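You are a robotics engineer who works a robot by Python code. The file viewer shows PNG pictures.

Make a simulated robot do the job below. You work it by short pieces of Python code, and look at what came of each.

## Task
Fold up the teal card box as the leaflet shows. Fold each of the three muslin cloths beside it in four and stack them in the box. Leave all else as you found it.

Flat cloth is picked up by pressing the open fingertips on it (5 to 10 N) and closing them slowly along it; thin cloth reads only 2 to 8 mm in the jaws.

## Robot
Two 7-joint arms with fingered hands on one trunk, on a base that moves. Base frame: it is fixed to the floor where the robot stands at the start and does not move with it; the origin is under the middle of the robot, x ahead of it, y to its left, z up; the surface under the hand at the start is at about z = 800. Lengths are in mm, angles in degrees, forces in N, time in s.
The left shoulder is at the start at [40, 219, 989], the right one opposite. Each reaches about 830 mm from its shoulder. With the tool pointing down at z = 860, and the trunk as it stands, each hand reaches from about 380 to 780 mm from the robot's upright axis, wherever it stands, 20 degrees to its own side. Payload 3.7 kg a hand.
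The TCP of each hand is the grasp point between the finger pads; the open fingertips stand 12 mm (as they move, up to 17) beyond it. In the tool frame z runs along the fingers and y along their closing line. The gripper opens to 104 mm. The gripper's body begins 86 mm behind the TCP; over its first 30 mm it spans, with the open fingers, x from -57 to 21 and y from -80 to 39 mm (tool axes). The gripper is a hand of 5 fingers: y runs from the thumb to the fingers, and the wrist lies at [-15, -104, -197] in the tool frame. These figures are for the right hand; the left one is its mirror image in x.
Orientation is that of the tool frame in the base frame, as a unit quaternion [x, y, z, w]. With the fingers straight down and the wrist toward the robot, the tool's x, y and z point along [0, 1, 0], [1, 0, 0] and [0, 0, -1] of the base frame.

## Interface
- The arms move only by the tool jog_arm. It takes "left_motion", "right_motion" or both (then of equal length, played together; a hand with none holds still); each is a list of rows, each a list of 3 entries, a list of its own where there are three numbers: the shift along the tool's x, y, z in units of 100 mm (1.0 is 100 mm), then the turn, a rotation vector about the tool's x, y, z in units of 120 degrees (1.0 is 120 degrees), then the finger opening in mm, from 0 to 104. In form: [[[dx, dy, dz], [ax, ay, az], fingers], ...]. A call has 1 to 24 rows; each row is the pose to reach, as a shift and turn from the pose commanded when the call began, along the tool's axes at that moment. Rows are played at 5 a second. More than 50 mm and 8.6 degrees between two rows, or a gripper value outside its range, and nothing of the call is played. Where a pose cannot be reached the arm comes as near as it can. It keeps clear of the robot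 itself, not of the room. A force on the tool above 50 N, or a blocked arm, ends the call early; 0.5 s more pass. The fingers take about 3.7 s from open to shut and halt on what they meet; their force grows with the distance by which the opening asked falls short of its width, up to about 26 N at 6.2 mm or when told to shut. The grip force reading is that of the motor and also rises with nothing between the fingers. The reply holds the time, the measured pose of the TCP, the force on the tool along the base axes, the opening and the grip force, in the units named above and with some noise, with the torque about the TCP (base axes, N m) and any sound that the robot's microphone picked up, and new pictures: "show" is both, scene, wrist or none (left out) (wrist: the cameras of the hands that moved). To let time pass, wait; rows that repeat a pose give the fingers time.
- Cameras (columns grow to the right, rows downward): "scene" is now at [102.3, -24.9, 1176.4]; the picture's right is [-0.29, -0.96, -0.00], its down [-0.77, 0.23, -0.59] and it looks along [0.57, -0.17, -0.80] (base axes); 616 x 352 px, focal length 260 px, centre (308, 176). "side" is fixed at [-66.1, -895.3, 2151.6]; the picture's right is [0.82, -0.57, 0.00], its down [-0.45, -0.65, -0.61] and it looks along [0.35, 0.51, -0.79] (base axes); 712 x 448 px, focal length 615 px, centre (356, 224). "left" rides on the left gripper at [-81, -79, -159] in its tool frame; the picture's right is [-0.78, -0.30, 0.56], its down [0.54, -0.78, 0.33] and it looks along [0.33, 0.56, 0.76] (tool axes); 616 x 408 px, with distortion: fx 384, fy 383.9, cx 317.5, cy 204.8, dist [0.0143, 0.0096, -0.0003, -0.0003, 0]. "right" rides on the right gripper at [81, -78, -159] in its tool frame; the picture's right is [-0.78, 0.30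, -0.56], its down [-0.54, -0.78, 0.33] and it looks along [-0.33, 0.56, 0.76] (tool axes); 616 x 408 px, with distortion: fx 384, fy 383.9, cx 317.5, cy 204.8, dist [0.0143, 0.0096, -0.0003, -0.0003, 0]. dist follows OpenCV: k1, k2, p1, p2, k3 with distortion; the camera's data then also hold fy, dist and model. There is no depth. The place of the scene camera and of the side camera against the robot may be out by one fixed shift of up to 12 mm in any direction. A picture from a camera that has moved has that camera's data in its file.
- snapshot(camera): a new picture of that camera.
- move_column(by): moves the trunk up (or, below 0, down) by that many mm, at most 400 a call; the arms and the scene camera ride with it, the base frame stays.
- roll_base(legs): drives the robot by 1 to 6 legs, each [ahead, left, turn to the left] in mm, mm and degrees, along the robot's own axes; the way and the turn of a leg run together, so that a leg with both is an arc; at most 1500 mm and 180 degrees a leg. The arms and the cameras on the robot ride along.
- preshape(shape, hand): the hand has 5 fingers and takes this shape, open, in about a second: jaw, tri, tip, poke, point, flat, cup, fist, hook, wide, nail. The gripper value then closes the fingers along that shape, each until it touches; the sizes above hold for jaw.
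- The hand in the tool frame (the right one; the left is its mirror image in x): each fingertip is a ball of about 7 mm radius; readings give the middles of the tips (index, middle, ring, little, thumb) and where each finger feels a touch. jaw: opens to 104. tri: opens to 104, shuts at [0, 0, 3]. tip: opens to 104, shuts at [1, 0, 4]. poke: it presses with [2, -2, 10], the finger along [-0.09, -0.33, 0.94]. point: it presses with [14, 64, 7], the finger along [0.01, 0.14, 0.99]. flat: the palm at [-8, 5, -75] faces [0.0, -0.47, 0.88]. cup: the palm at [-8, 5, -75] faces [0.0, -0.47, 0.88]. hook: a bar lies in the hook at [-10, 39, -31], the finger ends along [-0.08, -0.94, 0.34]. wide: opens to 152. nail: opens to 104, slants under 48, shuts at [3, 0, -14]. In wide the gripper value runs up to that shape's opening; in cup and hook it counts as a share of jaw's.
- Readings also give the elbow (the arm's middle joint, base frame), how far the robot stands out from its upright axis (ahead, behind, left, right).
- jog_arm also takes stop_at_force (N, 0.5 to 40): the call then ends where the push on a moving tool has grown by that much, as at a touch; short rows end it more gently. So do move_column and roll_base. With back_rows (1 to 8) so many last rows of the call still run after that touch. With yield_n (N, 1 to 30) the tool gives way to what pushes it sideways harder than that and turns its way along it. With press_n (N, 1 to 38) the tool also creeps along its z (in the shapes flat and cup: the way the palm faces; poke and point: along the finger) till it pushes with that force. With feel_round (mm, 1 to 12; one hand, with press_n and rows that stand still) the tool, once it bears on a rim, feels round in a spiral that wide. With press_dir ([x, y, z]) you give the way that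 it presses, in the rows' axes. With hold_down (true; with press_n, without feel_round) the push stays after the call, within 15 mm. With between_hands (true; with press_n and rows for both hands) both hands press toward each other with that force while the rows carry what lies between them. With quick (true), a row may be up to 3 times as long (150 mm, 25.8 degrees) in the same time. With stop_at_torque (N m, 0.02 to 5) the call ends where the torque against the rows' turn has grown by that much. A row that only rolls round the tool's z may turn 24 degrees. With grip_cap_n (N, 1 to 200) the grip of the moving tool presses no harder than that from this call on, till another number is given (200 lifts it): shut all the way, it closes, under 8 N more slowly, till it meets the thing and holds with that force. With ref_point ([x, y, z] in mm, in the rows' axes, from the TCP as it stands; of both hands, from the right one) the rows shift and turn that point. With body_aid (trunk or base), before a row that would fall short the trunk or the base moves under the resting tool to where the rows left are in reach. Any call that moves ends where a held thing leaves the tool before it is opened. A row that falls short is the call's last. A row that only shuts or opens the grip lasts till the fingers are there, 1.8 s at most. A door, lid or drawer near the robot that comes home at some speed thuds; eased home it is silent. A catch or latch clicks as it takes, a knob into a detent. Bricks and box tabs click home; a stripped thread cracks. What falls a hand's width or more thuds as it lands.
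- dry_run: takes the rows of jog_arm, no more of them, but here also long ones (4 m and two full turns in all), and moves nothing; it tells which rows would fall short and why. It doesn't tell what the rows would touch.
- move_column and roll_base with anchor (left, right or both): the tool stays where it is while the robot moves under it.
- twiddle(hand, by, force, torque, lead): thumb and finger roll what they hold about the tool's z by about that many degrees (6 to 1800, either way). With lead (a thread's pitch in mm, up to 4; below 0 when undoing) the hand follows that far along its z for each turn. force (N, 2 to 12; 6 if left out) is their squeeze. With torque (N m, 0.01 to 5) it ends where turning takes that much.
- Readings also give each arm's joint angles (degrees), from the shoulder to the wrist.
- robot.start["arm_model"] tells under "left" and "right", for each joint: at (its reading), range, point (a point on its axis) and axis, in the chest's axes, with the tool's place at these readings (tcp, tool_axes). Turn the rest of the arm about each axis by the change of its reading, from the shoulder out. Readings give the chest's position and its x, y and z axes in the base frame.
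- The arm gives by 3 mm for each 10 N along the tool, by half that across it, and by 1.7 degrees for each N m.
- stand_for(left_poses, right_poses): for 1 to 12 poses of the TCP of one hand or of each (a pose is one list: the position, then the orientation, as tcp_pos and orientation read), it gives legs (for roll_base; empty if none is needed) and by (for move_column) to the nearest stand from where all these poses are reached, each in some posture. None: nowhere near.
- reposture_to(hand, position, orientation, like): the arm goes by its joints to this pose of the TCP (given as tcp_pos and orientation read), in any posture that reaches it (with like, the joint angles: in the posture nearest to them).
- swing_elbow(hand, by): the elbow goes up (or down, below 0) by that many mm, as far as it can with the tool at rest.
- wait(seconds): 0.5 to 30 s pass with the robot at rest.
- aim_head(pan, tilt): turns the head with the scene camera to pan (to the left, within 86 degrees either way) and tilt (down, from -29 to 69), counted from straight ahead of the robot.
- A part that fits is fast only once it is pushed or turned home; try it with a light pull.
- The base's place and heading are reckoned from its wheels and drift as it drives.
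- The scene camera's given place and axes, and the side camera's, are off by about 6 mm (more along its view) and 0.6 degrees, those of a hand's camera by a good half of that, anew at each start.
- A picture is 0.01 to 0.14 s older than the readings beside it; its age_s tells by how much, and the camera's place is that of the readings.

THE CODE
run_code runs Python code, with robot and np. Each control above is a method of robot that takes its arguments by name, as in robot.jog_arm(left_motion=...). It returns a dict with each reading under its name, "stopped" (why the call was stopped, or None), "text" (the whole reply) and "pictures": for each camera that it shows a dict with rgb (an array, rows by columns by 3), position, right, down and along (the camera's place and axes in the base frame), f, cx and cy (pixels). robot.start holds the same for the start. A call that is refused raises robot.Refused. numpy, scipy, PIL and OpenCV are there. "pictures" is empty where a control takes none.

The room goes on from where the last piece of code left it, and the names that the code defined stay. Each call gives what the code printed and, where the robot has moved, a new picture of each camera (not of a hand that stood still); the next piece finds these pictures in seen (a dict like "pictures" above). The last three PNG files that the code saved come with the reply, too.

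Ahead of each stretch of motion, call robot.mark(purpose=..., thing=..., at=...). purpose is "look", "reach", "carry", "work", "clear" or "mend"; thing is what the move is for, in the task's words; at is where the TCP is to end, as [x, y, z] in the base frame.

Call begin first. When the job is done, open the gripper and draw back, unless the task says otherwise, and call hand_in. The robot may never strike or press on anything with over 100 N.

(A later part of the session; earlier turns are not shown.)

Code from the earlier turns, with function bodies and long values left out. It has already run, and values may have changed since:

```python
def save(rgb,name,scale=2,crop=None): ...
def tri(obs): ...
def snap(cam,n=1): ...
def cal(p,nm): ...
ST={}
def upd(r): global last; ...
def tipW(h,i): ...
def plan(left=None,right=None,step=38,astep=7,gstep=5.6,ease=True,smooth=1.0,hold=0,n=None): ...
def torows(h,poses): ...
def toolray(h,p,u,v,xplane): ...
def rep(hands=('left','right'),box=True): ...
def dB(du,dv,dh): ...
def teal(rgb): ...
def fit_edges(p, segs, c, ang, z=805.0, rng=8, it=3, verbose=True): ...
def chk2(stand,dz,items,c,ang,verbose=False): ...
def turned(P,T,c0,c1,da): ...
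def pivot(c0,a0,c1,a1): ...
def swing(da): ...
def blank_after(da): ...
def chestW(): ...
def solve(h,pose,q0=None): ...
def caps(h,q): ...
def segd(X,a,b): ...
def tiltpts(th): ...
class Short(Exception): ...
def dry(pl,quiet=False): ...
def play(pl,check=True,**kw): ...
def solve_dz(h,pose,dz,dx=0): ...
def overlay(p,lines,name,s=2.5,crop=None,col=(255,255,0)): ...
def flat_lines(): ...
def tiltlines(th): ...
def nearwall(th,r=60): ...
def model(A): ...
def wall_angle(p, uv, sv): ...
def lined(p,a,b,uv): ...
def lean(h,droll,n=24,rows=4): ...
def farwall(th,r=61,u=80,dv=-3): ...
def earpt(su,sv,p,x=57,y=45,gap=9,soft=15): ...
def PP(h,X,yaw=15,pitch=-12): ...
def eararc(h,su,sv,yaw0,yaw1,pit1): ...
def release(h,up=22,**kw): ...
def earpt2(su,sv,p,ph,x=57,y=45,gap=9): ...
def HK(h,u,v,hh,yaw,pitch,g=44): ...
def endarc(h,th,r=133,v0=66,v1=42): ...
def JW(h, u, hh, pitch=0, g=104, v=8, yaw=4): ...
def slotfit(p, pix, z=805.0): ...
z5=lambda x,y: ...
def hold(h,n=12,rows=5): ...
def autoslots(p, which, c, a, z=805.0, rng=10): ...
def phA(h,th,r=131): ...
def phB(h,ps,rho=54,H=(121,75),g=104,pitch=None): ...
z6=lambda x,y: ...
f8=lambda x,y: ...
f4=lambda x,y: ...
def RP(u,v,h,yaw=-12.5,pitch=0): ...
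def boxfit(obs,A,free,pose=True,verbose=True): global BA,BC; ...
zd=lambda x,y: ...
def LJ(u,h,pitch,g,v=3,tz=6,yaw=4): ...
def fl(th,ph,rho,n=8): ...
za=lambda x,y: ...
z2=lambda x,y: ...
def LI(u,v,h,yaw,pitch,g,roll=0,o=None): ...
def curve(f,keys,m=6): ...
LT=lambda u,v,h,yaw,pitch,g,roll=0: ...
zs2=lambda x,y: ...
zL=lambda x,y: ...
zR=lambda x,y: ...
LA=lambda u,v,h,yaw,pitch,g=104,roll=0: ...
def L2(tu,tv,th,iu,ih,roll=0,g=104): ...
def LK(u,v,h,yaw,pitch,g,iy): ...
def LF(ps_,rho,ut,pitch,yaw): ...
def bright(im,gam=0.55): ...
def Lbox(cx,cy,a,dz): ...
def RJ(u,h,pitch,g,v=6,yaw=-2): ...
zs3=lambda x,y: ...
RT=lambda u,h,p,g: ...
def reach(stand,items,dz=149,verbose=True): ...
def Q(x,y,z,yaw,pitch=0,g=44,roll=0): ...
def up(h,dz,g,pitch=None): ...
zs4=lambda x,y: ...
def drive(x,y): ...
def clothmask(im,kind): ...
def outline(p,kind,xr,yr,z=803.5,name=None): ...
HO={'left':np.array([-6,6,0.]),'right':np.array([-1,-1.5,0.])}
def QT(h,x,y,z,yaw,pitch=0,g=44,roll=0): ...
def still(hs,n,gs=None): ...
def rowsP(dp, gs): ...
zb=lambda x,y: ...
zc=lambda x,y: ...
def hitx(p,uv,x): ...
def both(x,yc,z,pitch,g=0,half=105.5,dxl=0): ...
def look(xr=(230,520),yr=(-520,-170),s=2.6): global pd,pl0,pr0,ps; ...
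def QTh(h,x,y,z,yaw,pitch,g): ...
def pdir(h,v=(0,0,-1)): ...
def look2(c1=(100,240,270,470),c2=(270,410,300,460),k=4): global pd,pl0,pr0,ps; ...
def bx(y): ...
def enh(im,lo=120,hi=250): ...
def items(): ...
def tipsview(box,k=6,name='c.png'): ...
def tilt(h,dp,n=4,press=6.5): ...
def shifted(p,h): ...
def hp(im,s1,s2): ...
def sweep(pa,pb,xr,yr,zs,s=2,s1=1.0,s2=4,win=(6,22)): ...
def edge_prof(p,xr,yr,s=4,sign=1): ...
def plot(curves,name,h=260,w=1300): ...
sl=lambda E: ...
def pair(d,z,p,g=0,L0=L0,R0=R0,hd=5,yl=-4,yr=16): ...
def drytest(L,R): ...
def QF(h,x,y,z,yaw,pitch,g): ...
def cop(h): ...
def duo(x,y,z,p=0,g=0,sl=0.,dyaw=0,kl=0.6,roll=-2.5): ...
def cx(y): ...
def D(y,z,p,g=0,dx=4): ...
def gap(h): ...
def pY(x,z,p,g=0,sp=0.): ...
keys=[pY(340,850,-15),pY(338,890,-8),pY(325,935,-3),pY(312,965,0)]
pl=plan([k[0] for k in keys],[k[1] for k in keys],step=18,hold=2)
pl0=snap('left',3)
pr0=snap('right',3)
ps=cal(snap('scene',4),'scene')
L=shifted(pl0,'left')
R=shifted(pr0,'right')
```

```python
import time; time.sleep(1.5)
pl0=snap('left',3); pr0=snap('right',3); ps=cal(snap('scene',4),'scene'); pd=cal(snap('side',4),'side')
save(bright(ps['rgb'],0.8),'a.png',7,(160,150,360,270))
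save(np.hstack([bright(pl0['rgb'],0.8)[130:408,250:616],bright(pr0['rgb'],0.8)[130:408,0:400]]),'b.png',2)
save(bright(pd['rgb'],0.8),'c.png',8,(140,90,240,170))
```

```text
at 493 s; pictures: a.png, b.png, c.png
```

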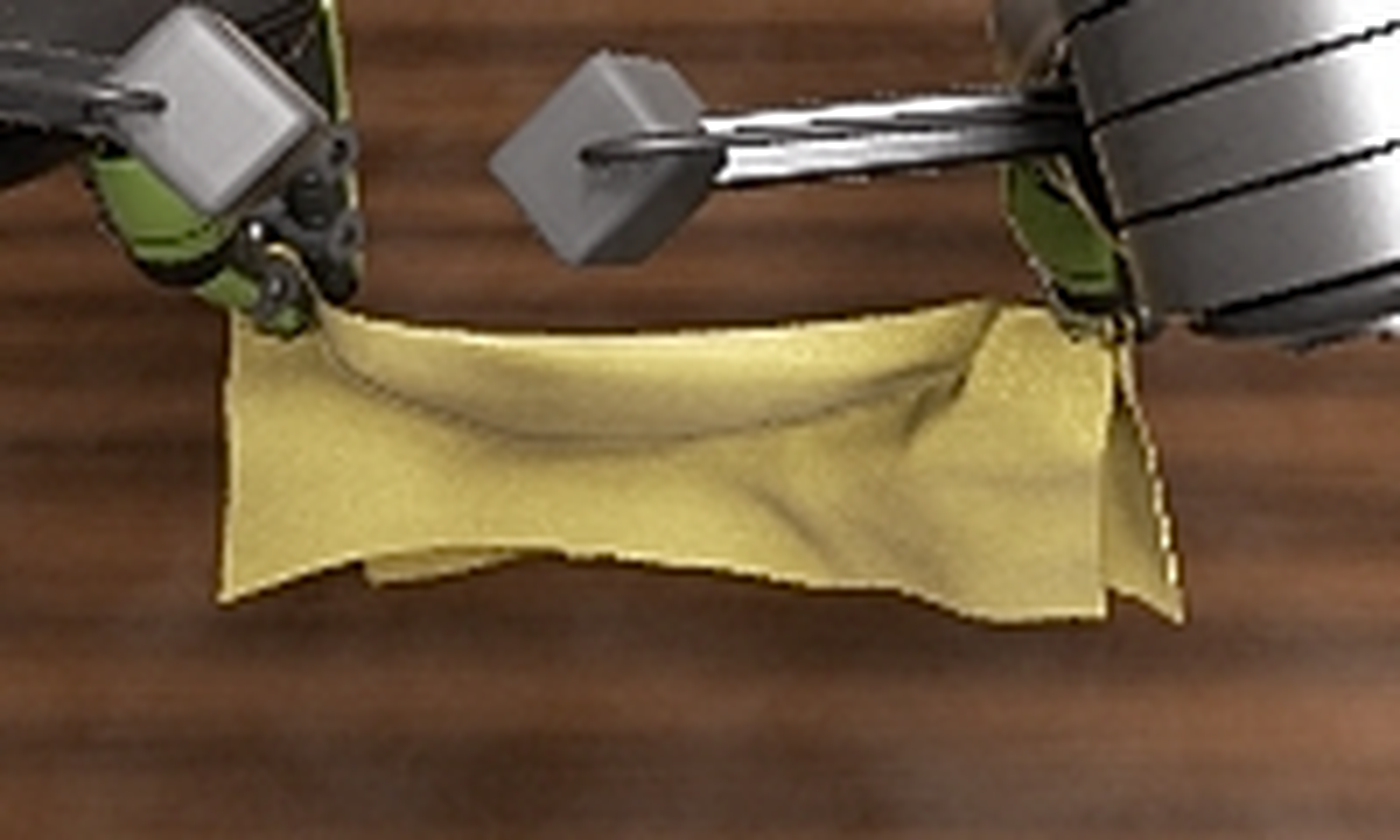

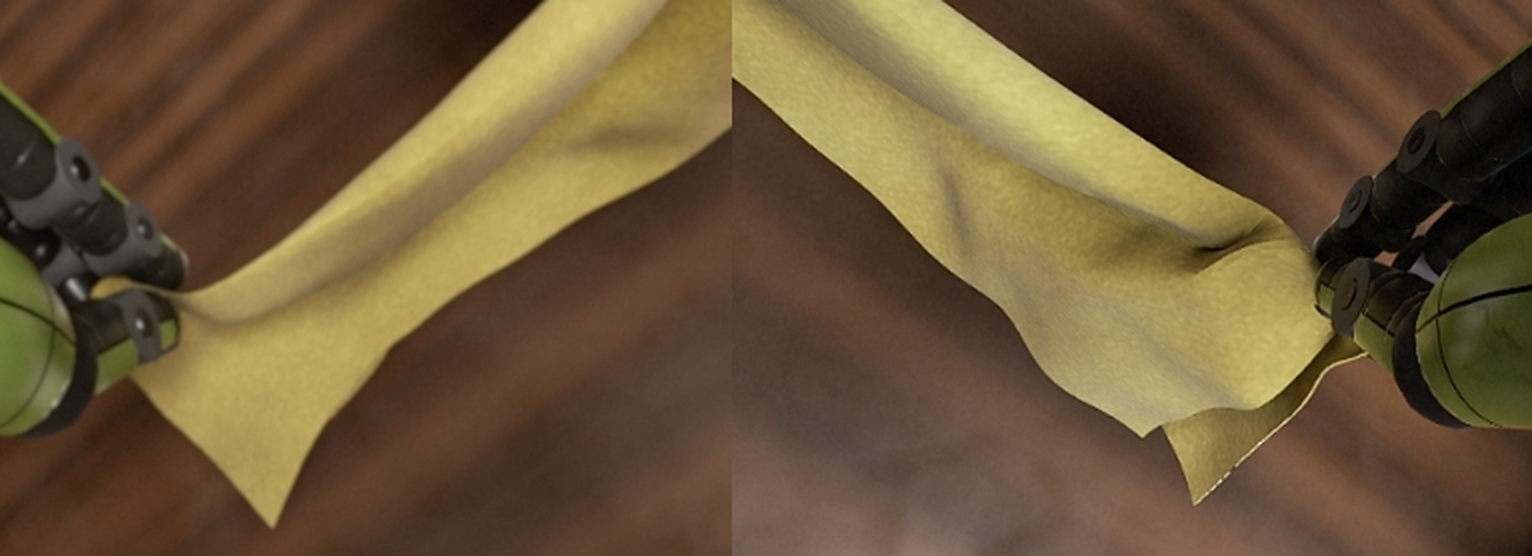

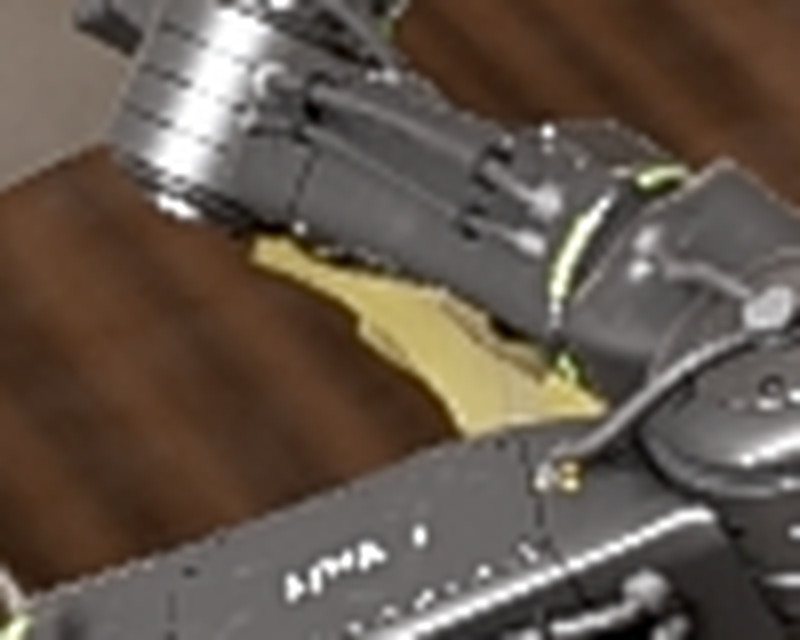

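```python
keys=[pY(306,940,3,sp=3.5)]
robot.mark(purpose='work',thing='yellow muslin cloth',at=[432,433,823])
pl=plan([k[0] for k in keys],[k[1] for k in keys],step=14,hold=2)
r=play(pl); rep(box=False); print(gap('left'),gap('right'))
pl0=snap('left',3); pr0=snap('right',3); ps=cal(snap('scene',4),'scene')
save(bright(ps['rgb'],0.8),'a.png',7,(160,150,360,270))
save(np.hstack([bright(pl0['rgb'],0.8)[130:408,250:616],bright(pr0['rgb'],0.8)[130:408,0:400]]),'b.png',2)
```

```text
t 494.6 | stopped:  | left_mean force: [0.29, 0.26, -0.13] / right_mean force: [0.36, -0.5, -0.25]
 L P[305.6 534.8 940. ] ypr[-7.3  3.2  0.1] g0.0 gf26.3 F[0.2 0.1 0. ]
 R P[301.6 329.8 938.6] ypr[11.6  2.6  0.1] g0.0 gf25.9 F[ 0.4 -0.5 -0.2]
14.1 10.4
at 495 s; pictures: scene, right, left, side, a.png, b.png
```

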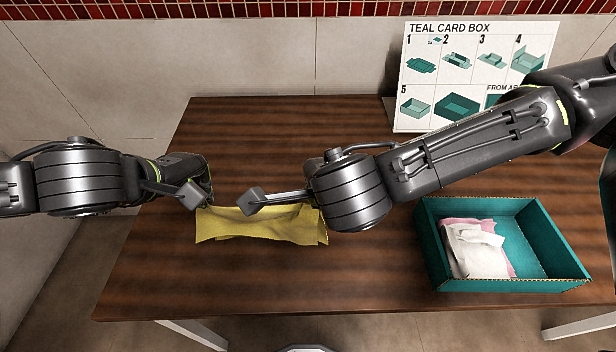

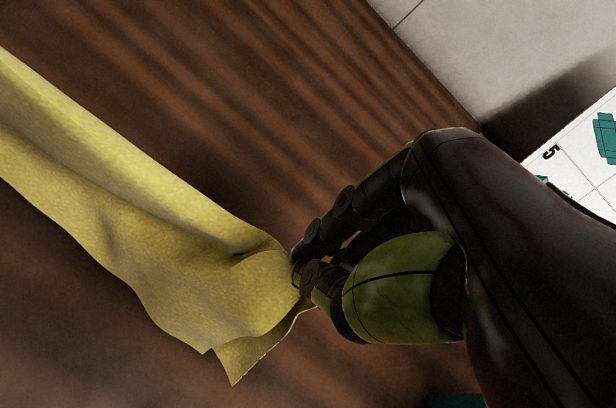

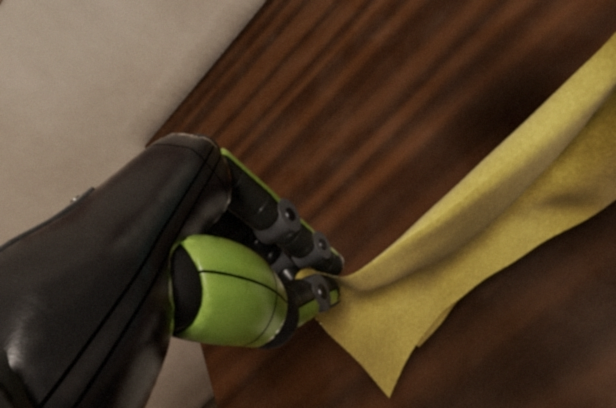

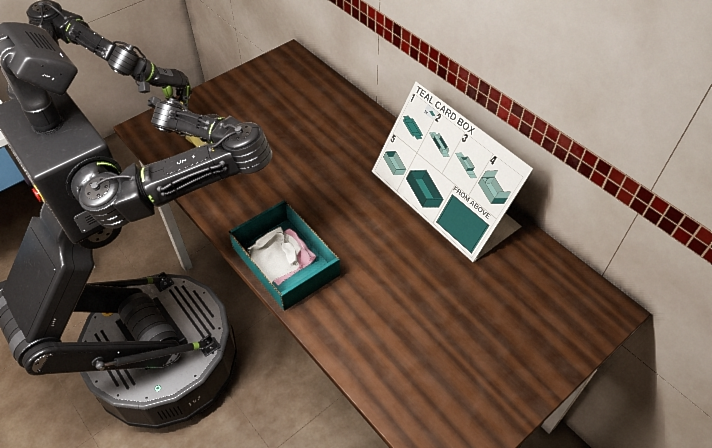

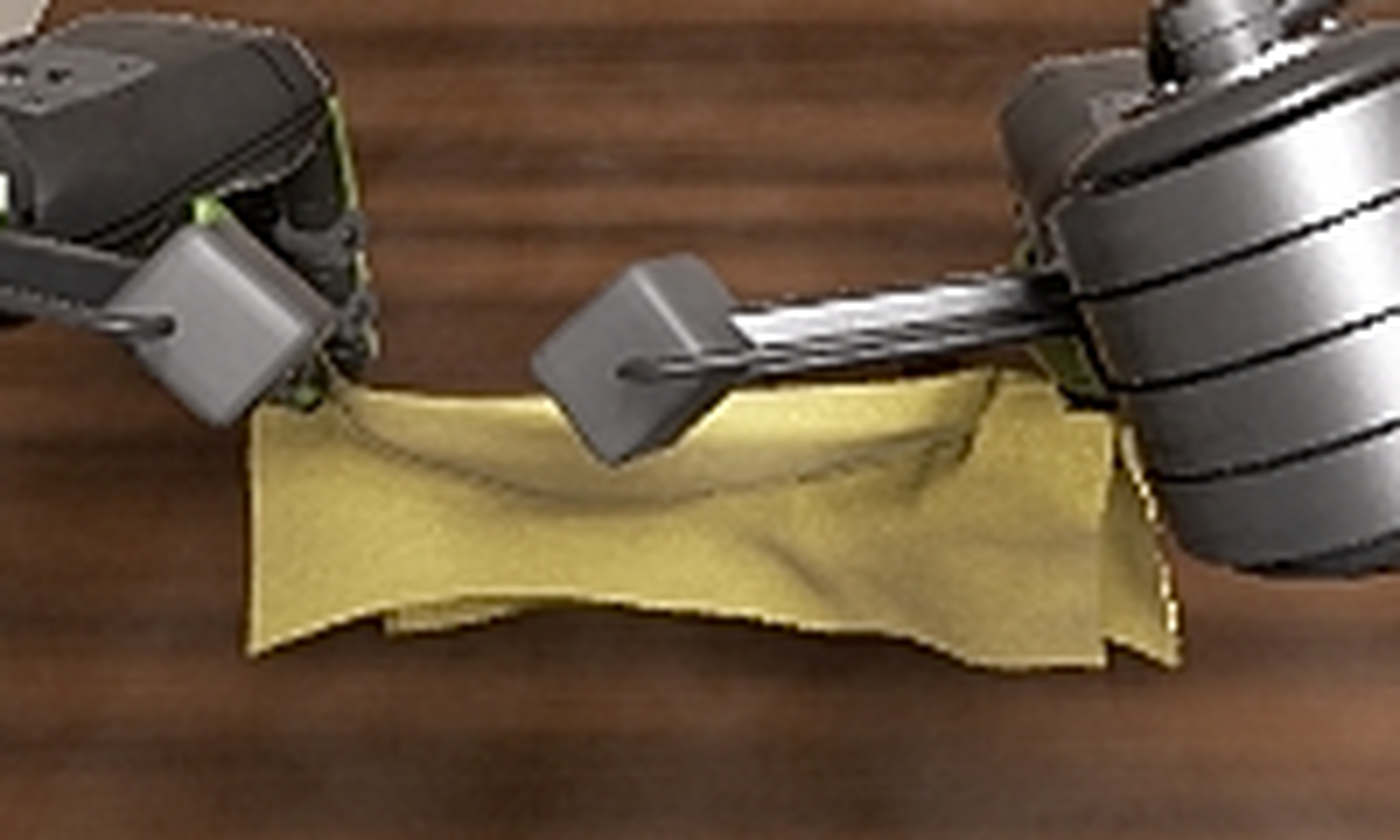

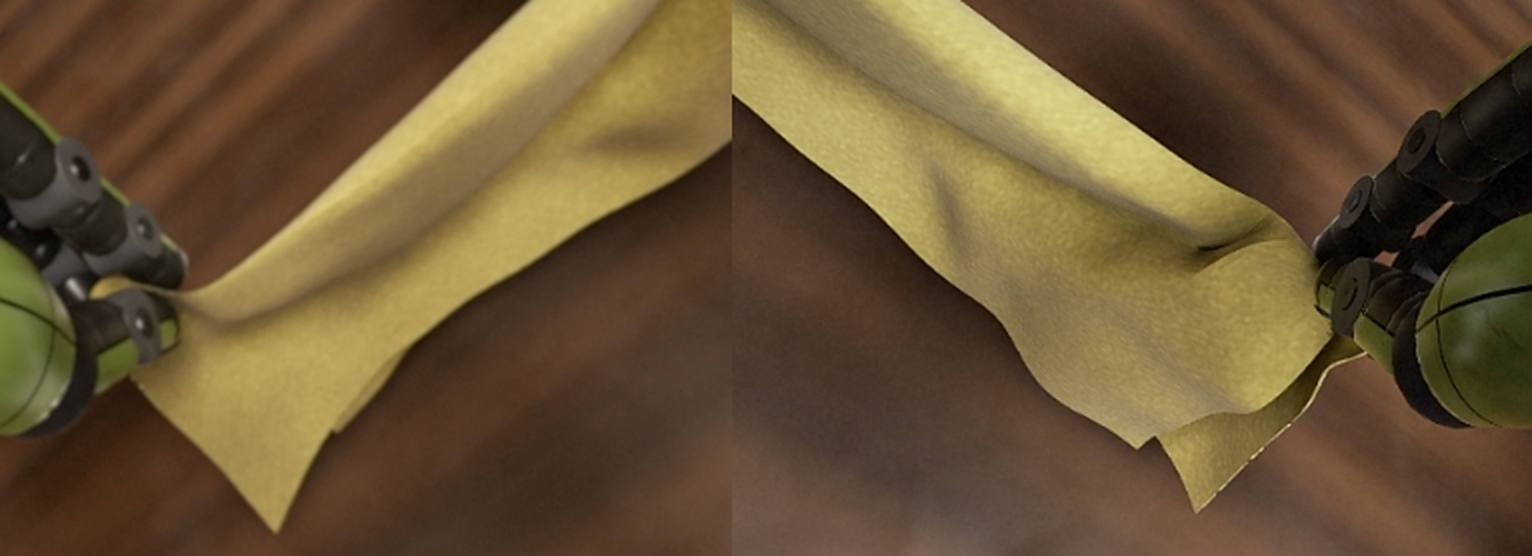

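```python
keys=[pY(314,922,6,sp=5.5),pY(342,902,10,sp=7.5),pY(372,880,13,sp=8)]
pl=plan([k[0] for k in keys],[k[1] for k in keys],step=16,hold=2)
r=play(pl); rep(box=False); print(gap('left'),gap('right'))
pl0=snap('left',3); pr0=snap('right',3); ps=cal(snap('scene',4),'scene')
save(bright(ps['rgb'],0.8),'a.png',7,(160,150,360,270))
save(np.hstack([bright(pl0['rgb'],0.8),bright(pr0['rgb'],0.8)]),'b.png',1.25)
```

```text
t 496.6 | stopped:  | left_mean force: [0.38, 0.05, 0.08] / right_mean force: [0.68, -0.27, -0.31]
 L P[372.3 537.1 879.7] ypr[-7.2 13.  -0.2] g0.0 gf26.2 F[0.2 0.  0.3]
 R P[368.3 328.3 879. ] ypr[11.7 12.5 -0.1] g0.0 gf25.7 F[ 0.4 -0.3 -0.3]
14.1 10.4
at 497 s; pictures: scene, right, left, side, a.png, b.png
```

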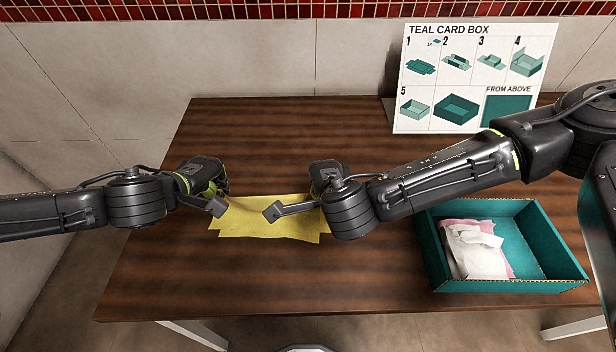

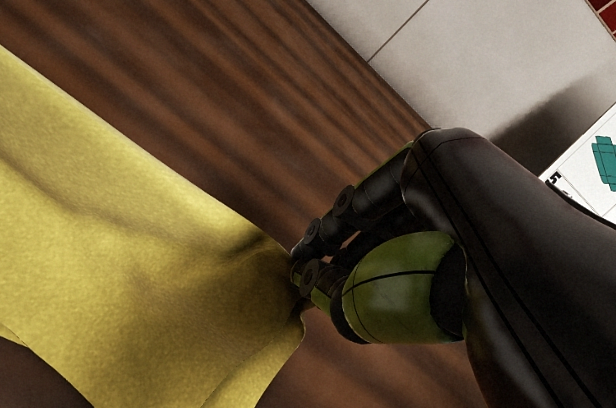

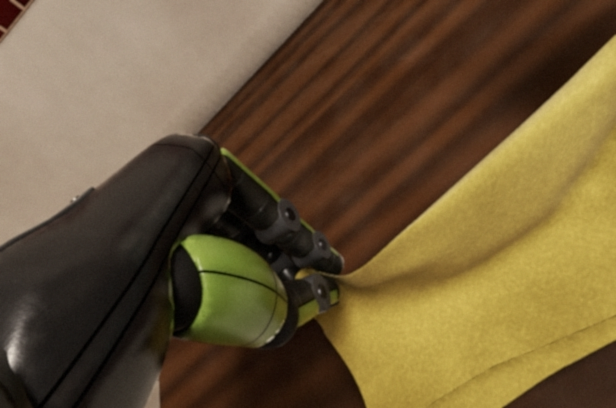

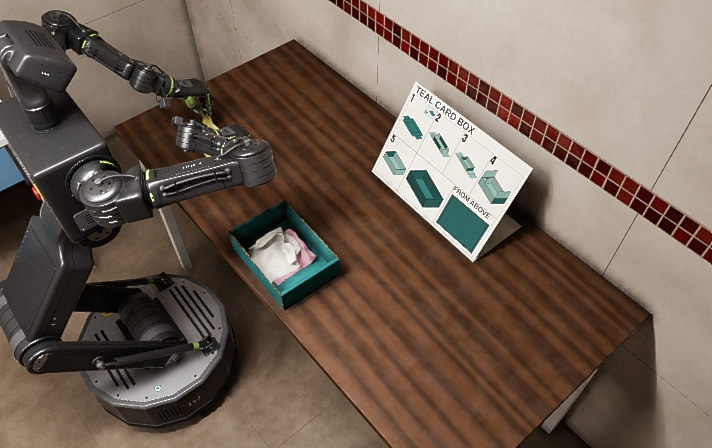

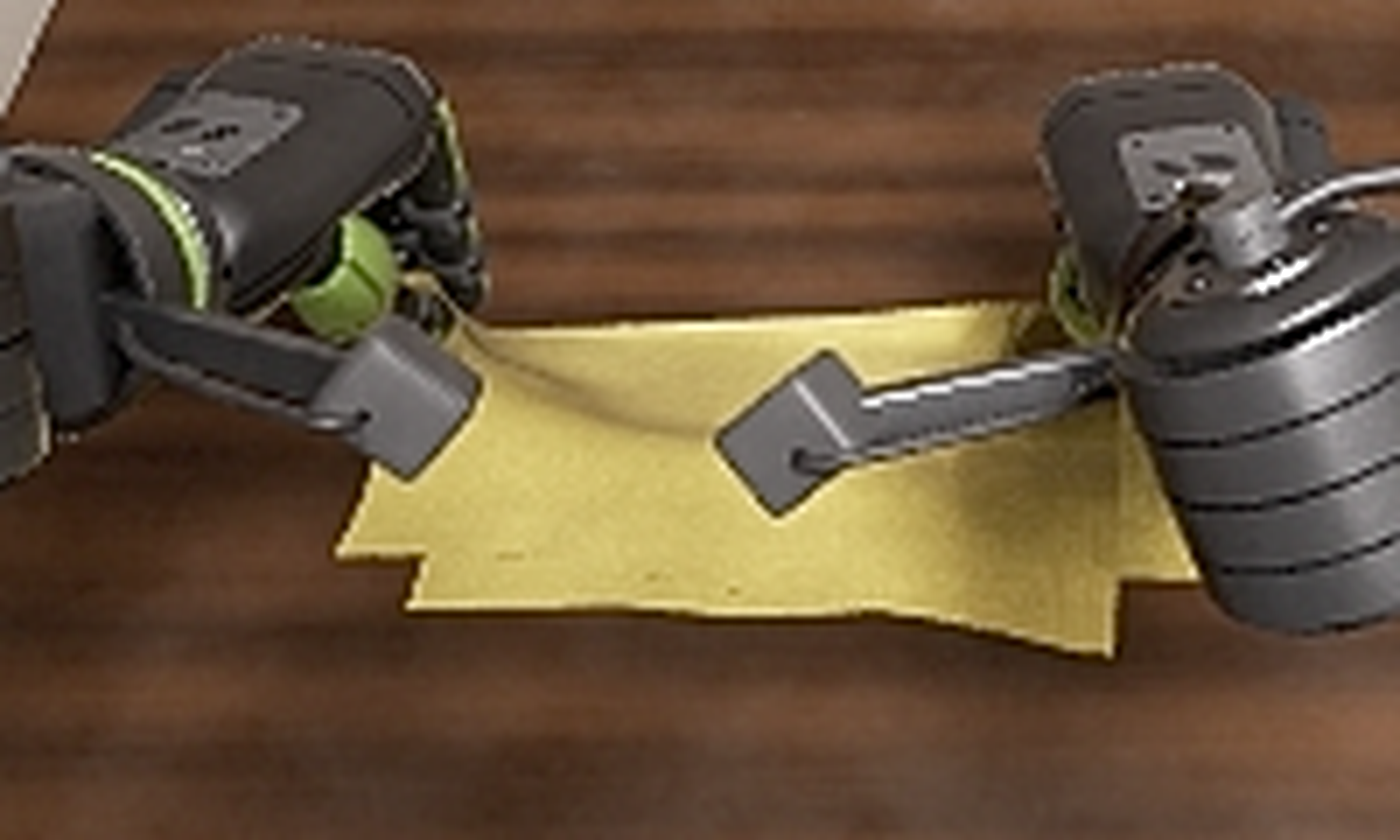

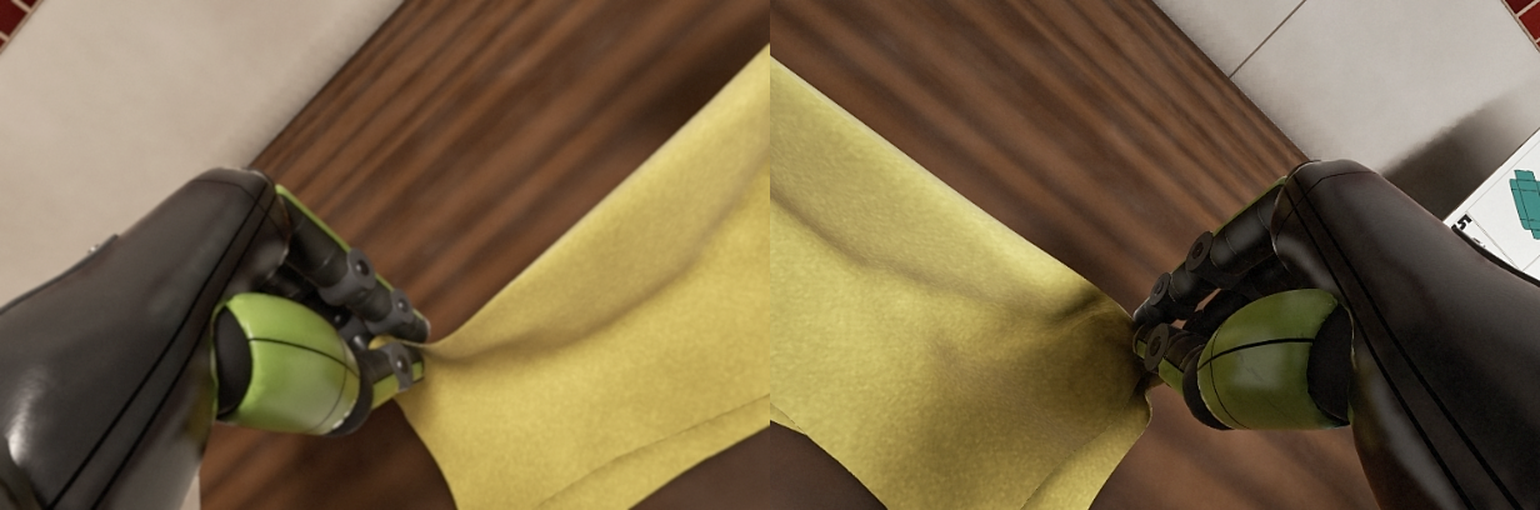

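```python
keys=[pY(403,853,17,sp=9.5),pY(432,823.5,20,sp=10)]
pl=plan([k[0] for k in keys],[k[1] for k in keys],step=16,hold=2)
r=play(pl); rep(box=False); print(gap('left'),gap('right'))
look((220,520),(250,630),2.6)
```

```text
t 498.6 | stopped:  | left_mean force: [0.37, -0.36, 0.27] / right_mean force: [0.52, 0.02, -0.24]
 L P[432.  538.5 823. ] ypr[-7.  19.9  0.1] g0.0 gf25.8 F[ 0.4 -0.4  0.4]
 R P[427.6 326.9 822.8] ypr[11.7 19.5  0.3] g0.0 gf25.6 F[ 0.5  0.1 -0.2]
14.1 10.4
at 499 s; pictures: scene, right, left, side, a.png, b.png, c.png
```

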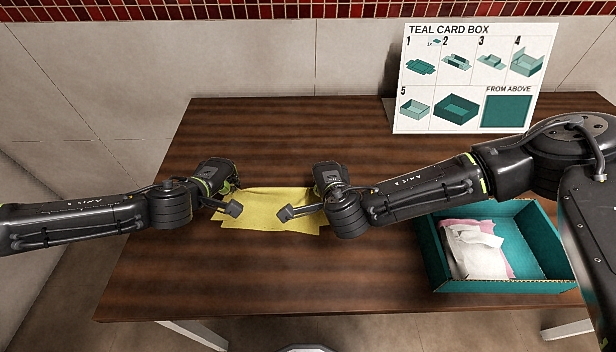

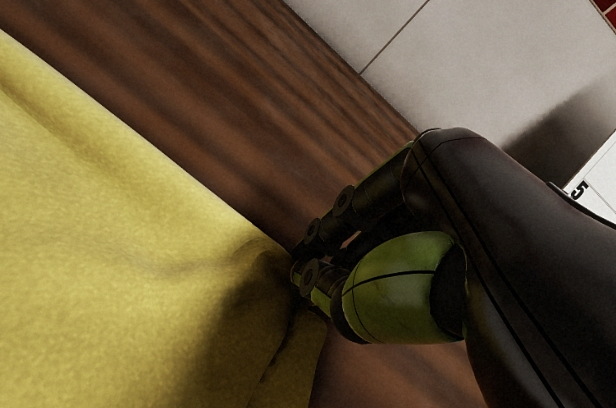

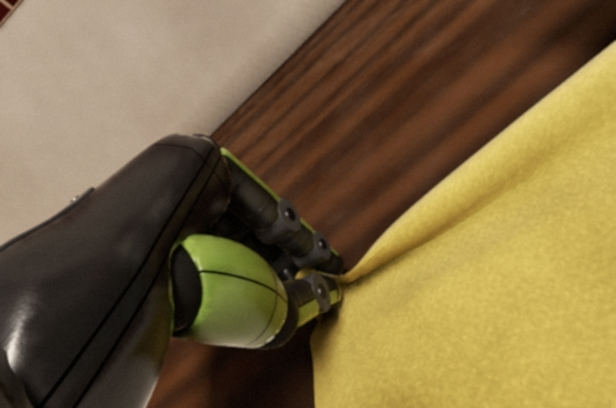

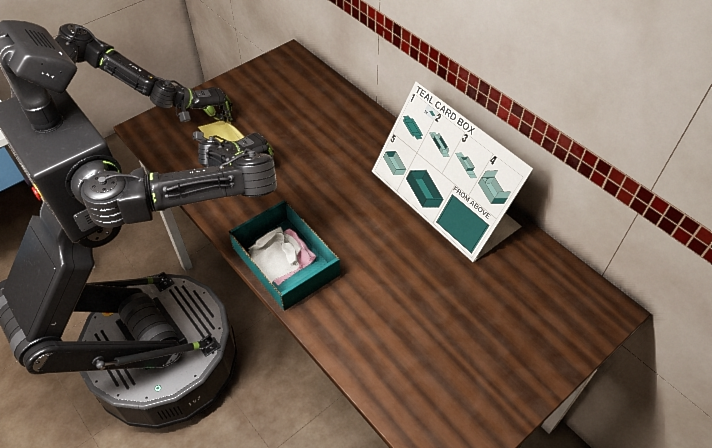

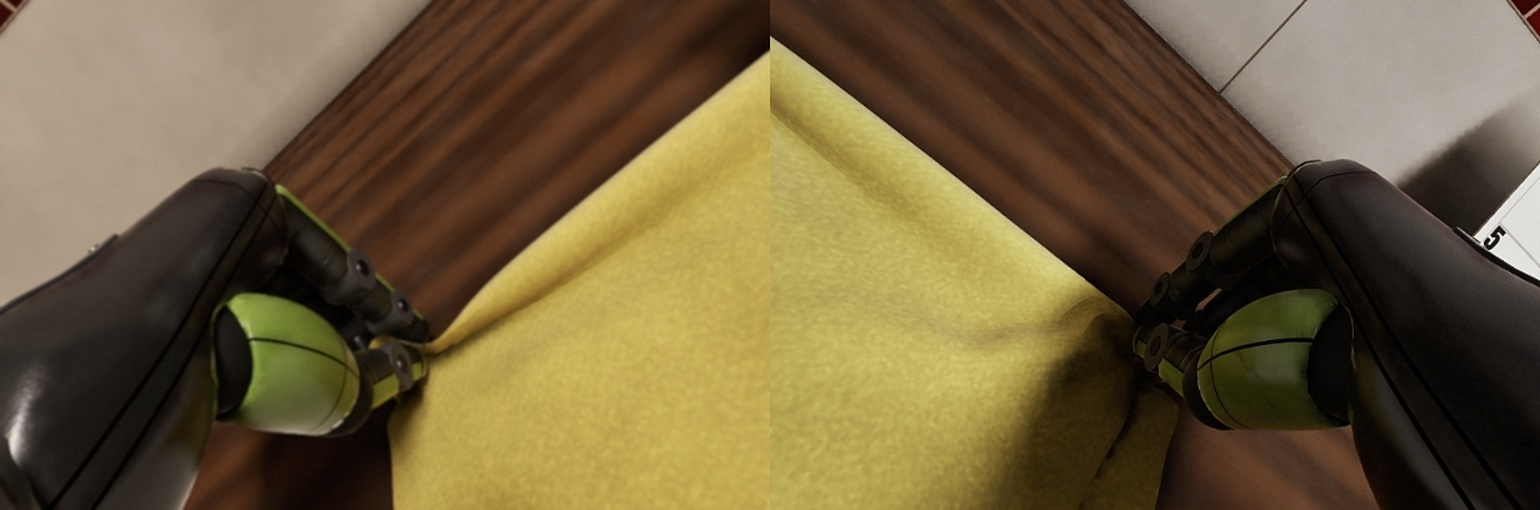

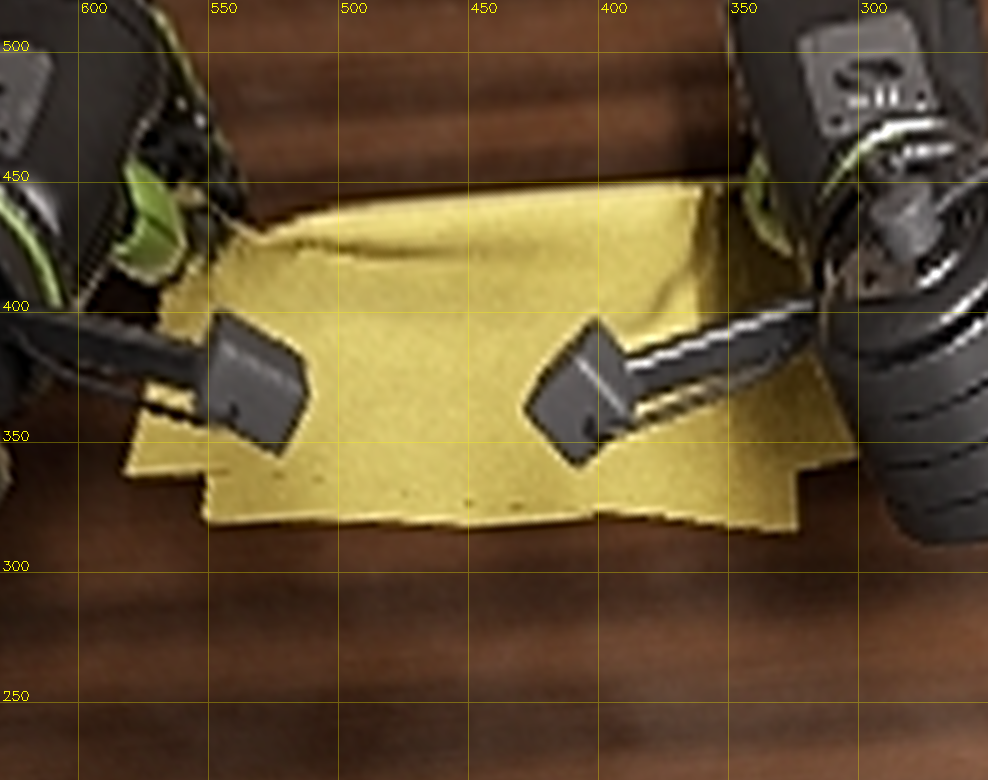

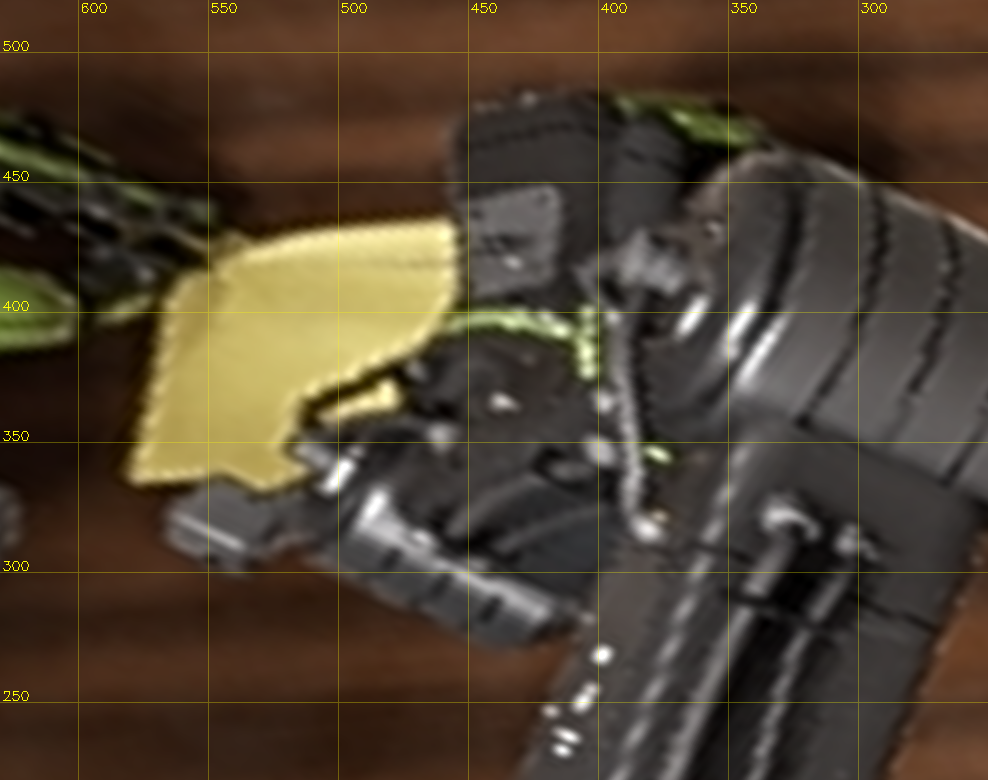

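```python
robot.mark(purpose='clear',thing='yellow muslin cloth',at=[432,433,860])
keys=[pY(433,827,20,22,sp=10),pY(434,833,19,36,sp=10),pY(432,860,16,40,sp=10)]
pl=plan([k[0] for k in keys],[k[1] for k in keys],step=16,smooth=0.5); print(len(pl['left']))
r=play(pl); rep(box=False)
look((220,520),(250,630),2.6)
```

```text
10
t 502.2 | stopped:  | 
 L P[431.9 538.2 859.9] ypr[-7.  15.7 -0.1] g39.4 gf0.0 F[ 0.2  0.3 -0.2]
 R P[428.  326.4 859. ] ypr[11.4 15.6  0.2] g38.8 gf0.0 F[ 0.7 -0.8 -0.4]
at 502 s; pictures: scene, right, left, side, a.png, b.png, c.png
```

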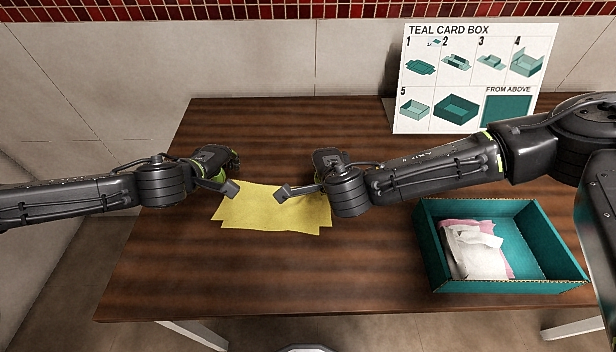

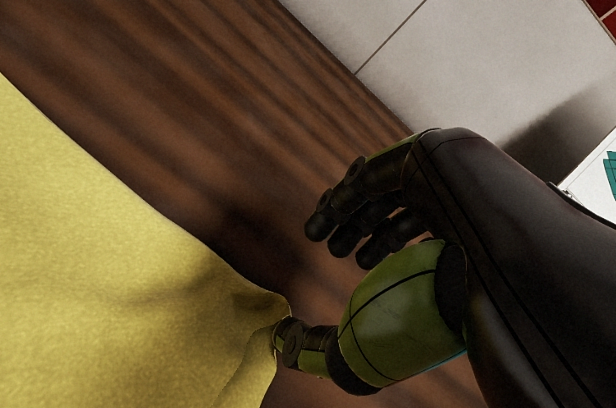

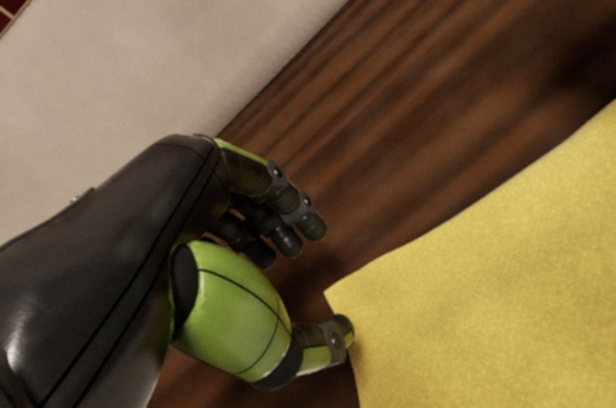

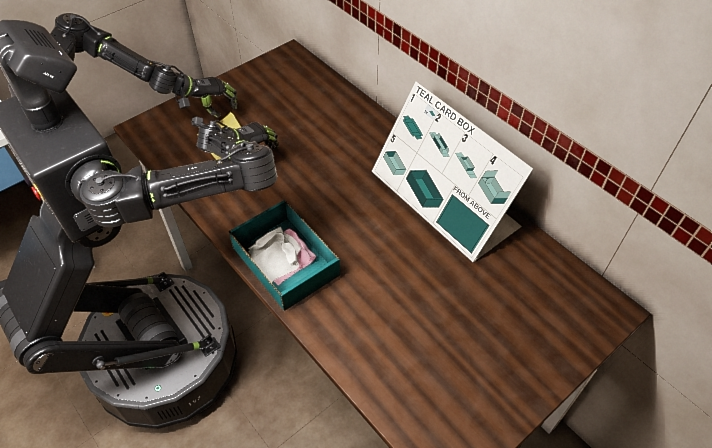

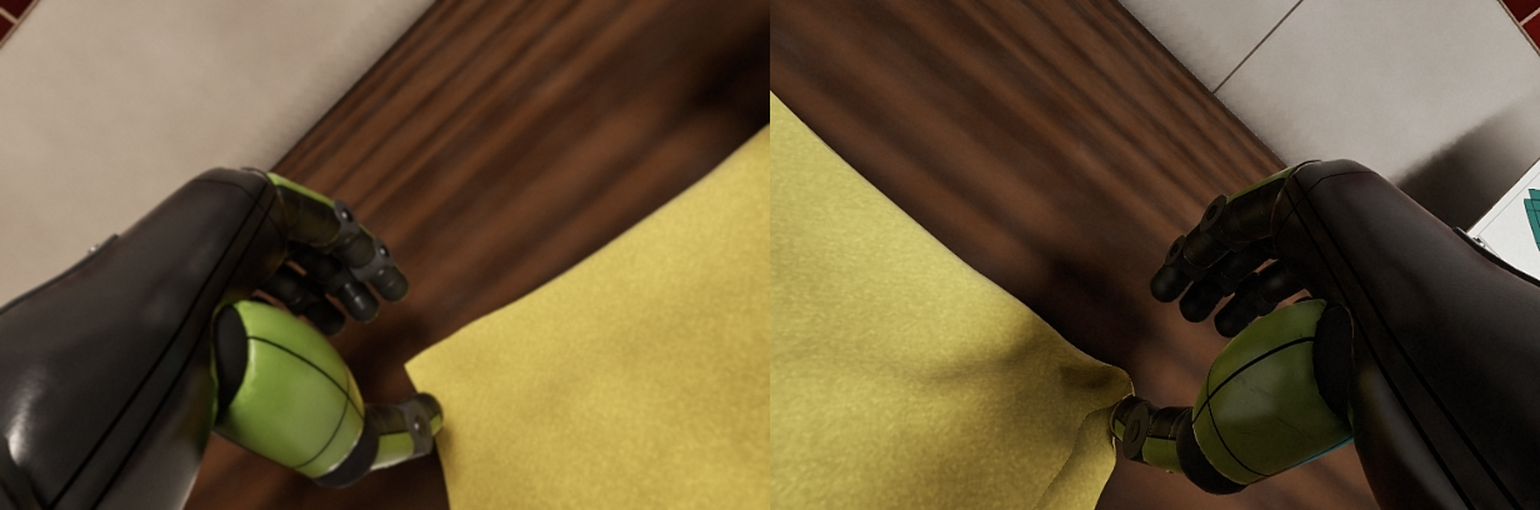

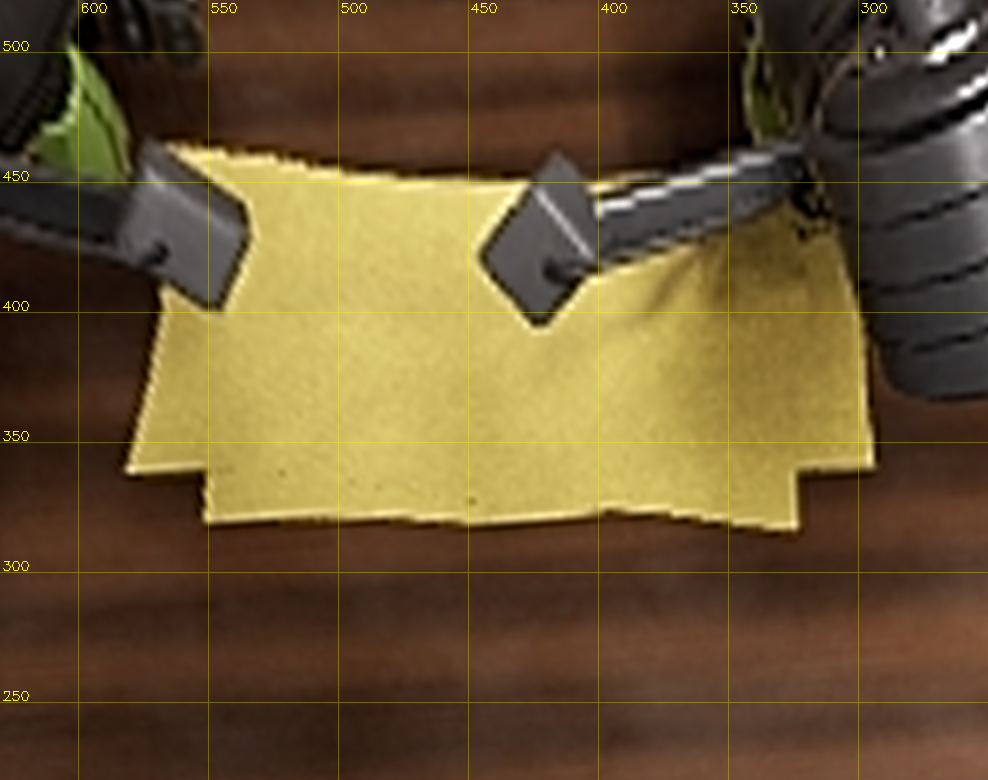

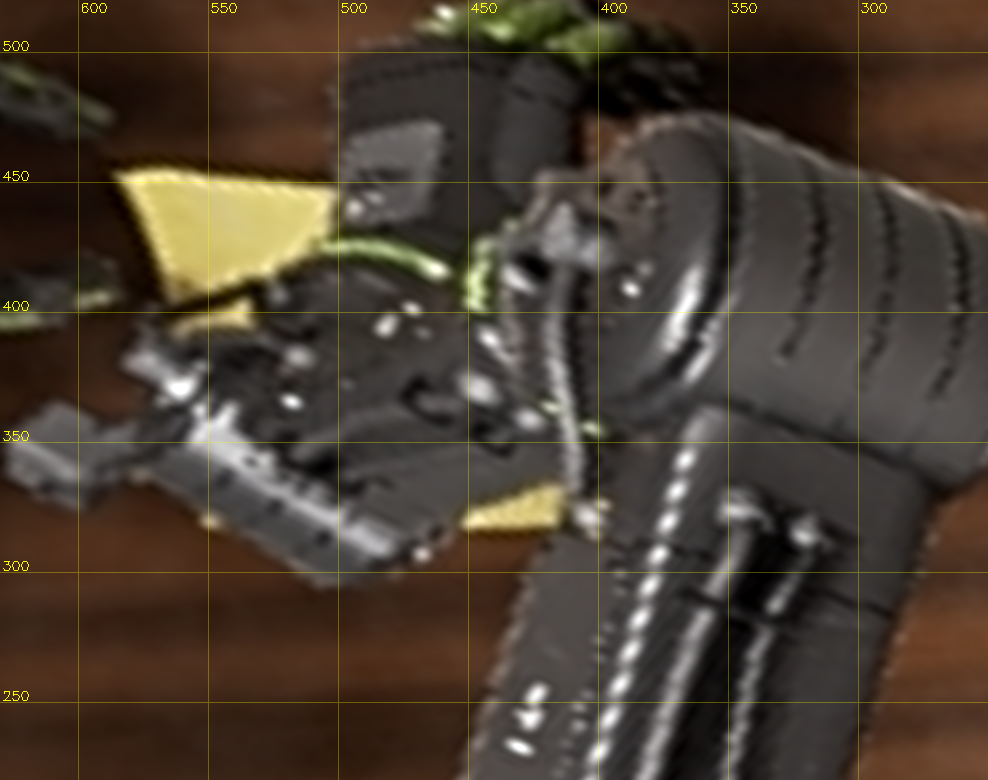

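```python
robot.mark(purpose='mend',thing='yellow muslin cloth, halves askew',at=[352,436,818])
pl=plan(left=[QTh('left',375,545,856,-8,13,40),QTh('left',335,544,842,-8,12,40),QTh('left',326,543,820,-8,12,40)],
        right=[QTh('right',375,333,858,11,13,40),QTh('right',335,334,843,11,12,40),QTh('right',326,335,820,11,12,40)],step=22,smooth=0.6); print(len(pl['left']))
r=play(pl); rep(box=False)
look((220,520),(250,630),2.6); tipsview((190,180,350,250),8)
```

```text
6
t 504.4 | stopped:  | 
 L P[360.  533.8 828. ] ypr[-7.8 11.7 -0. ] g39.4 gf0.0 F[ 0.2  0.3 -0.1]
 R P[347.3 342.4 828.1] ypr[11.  12.3  0.3] g38.8 gf0.0 F[ 0.6 -0.6 -0.1]
at 504 s; pictures: scene, right, left, side, a.png, b.png, c.png
```

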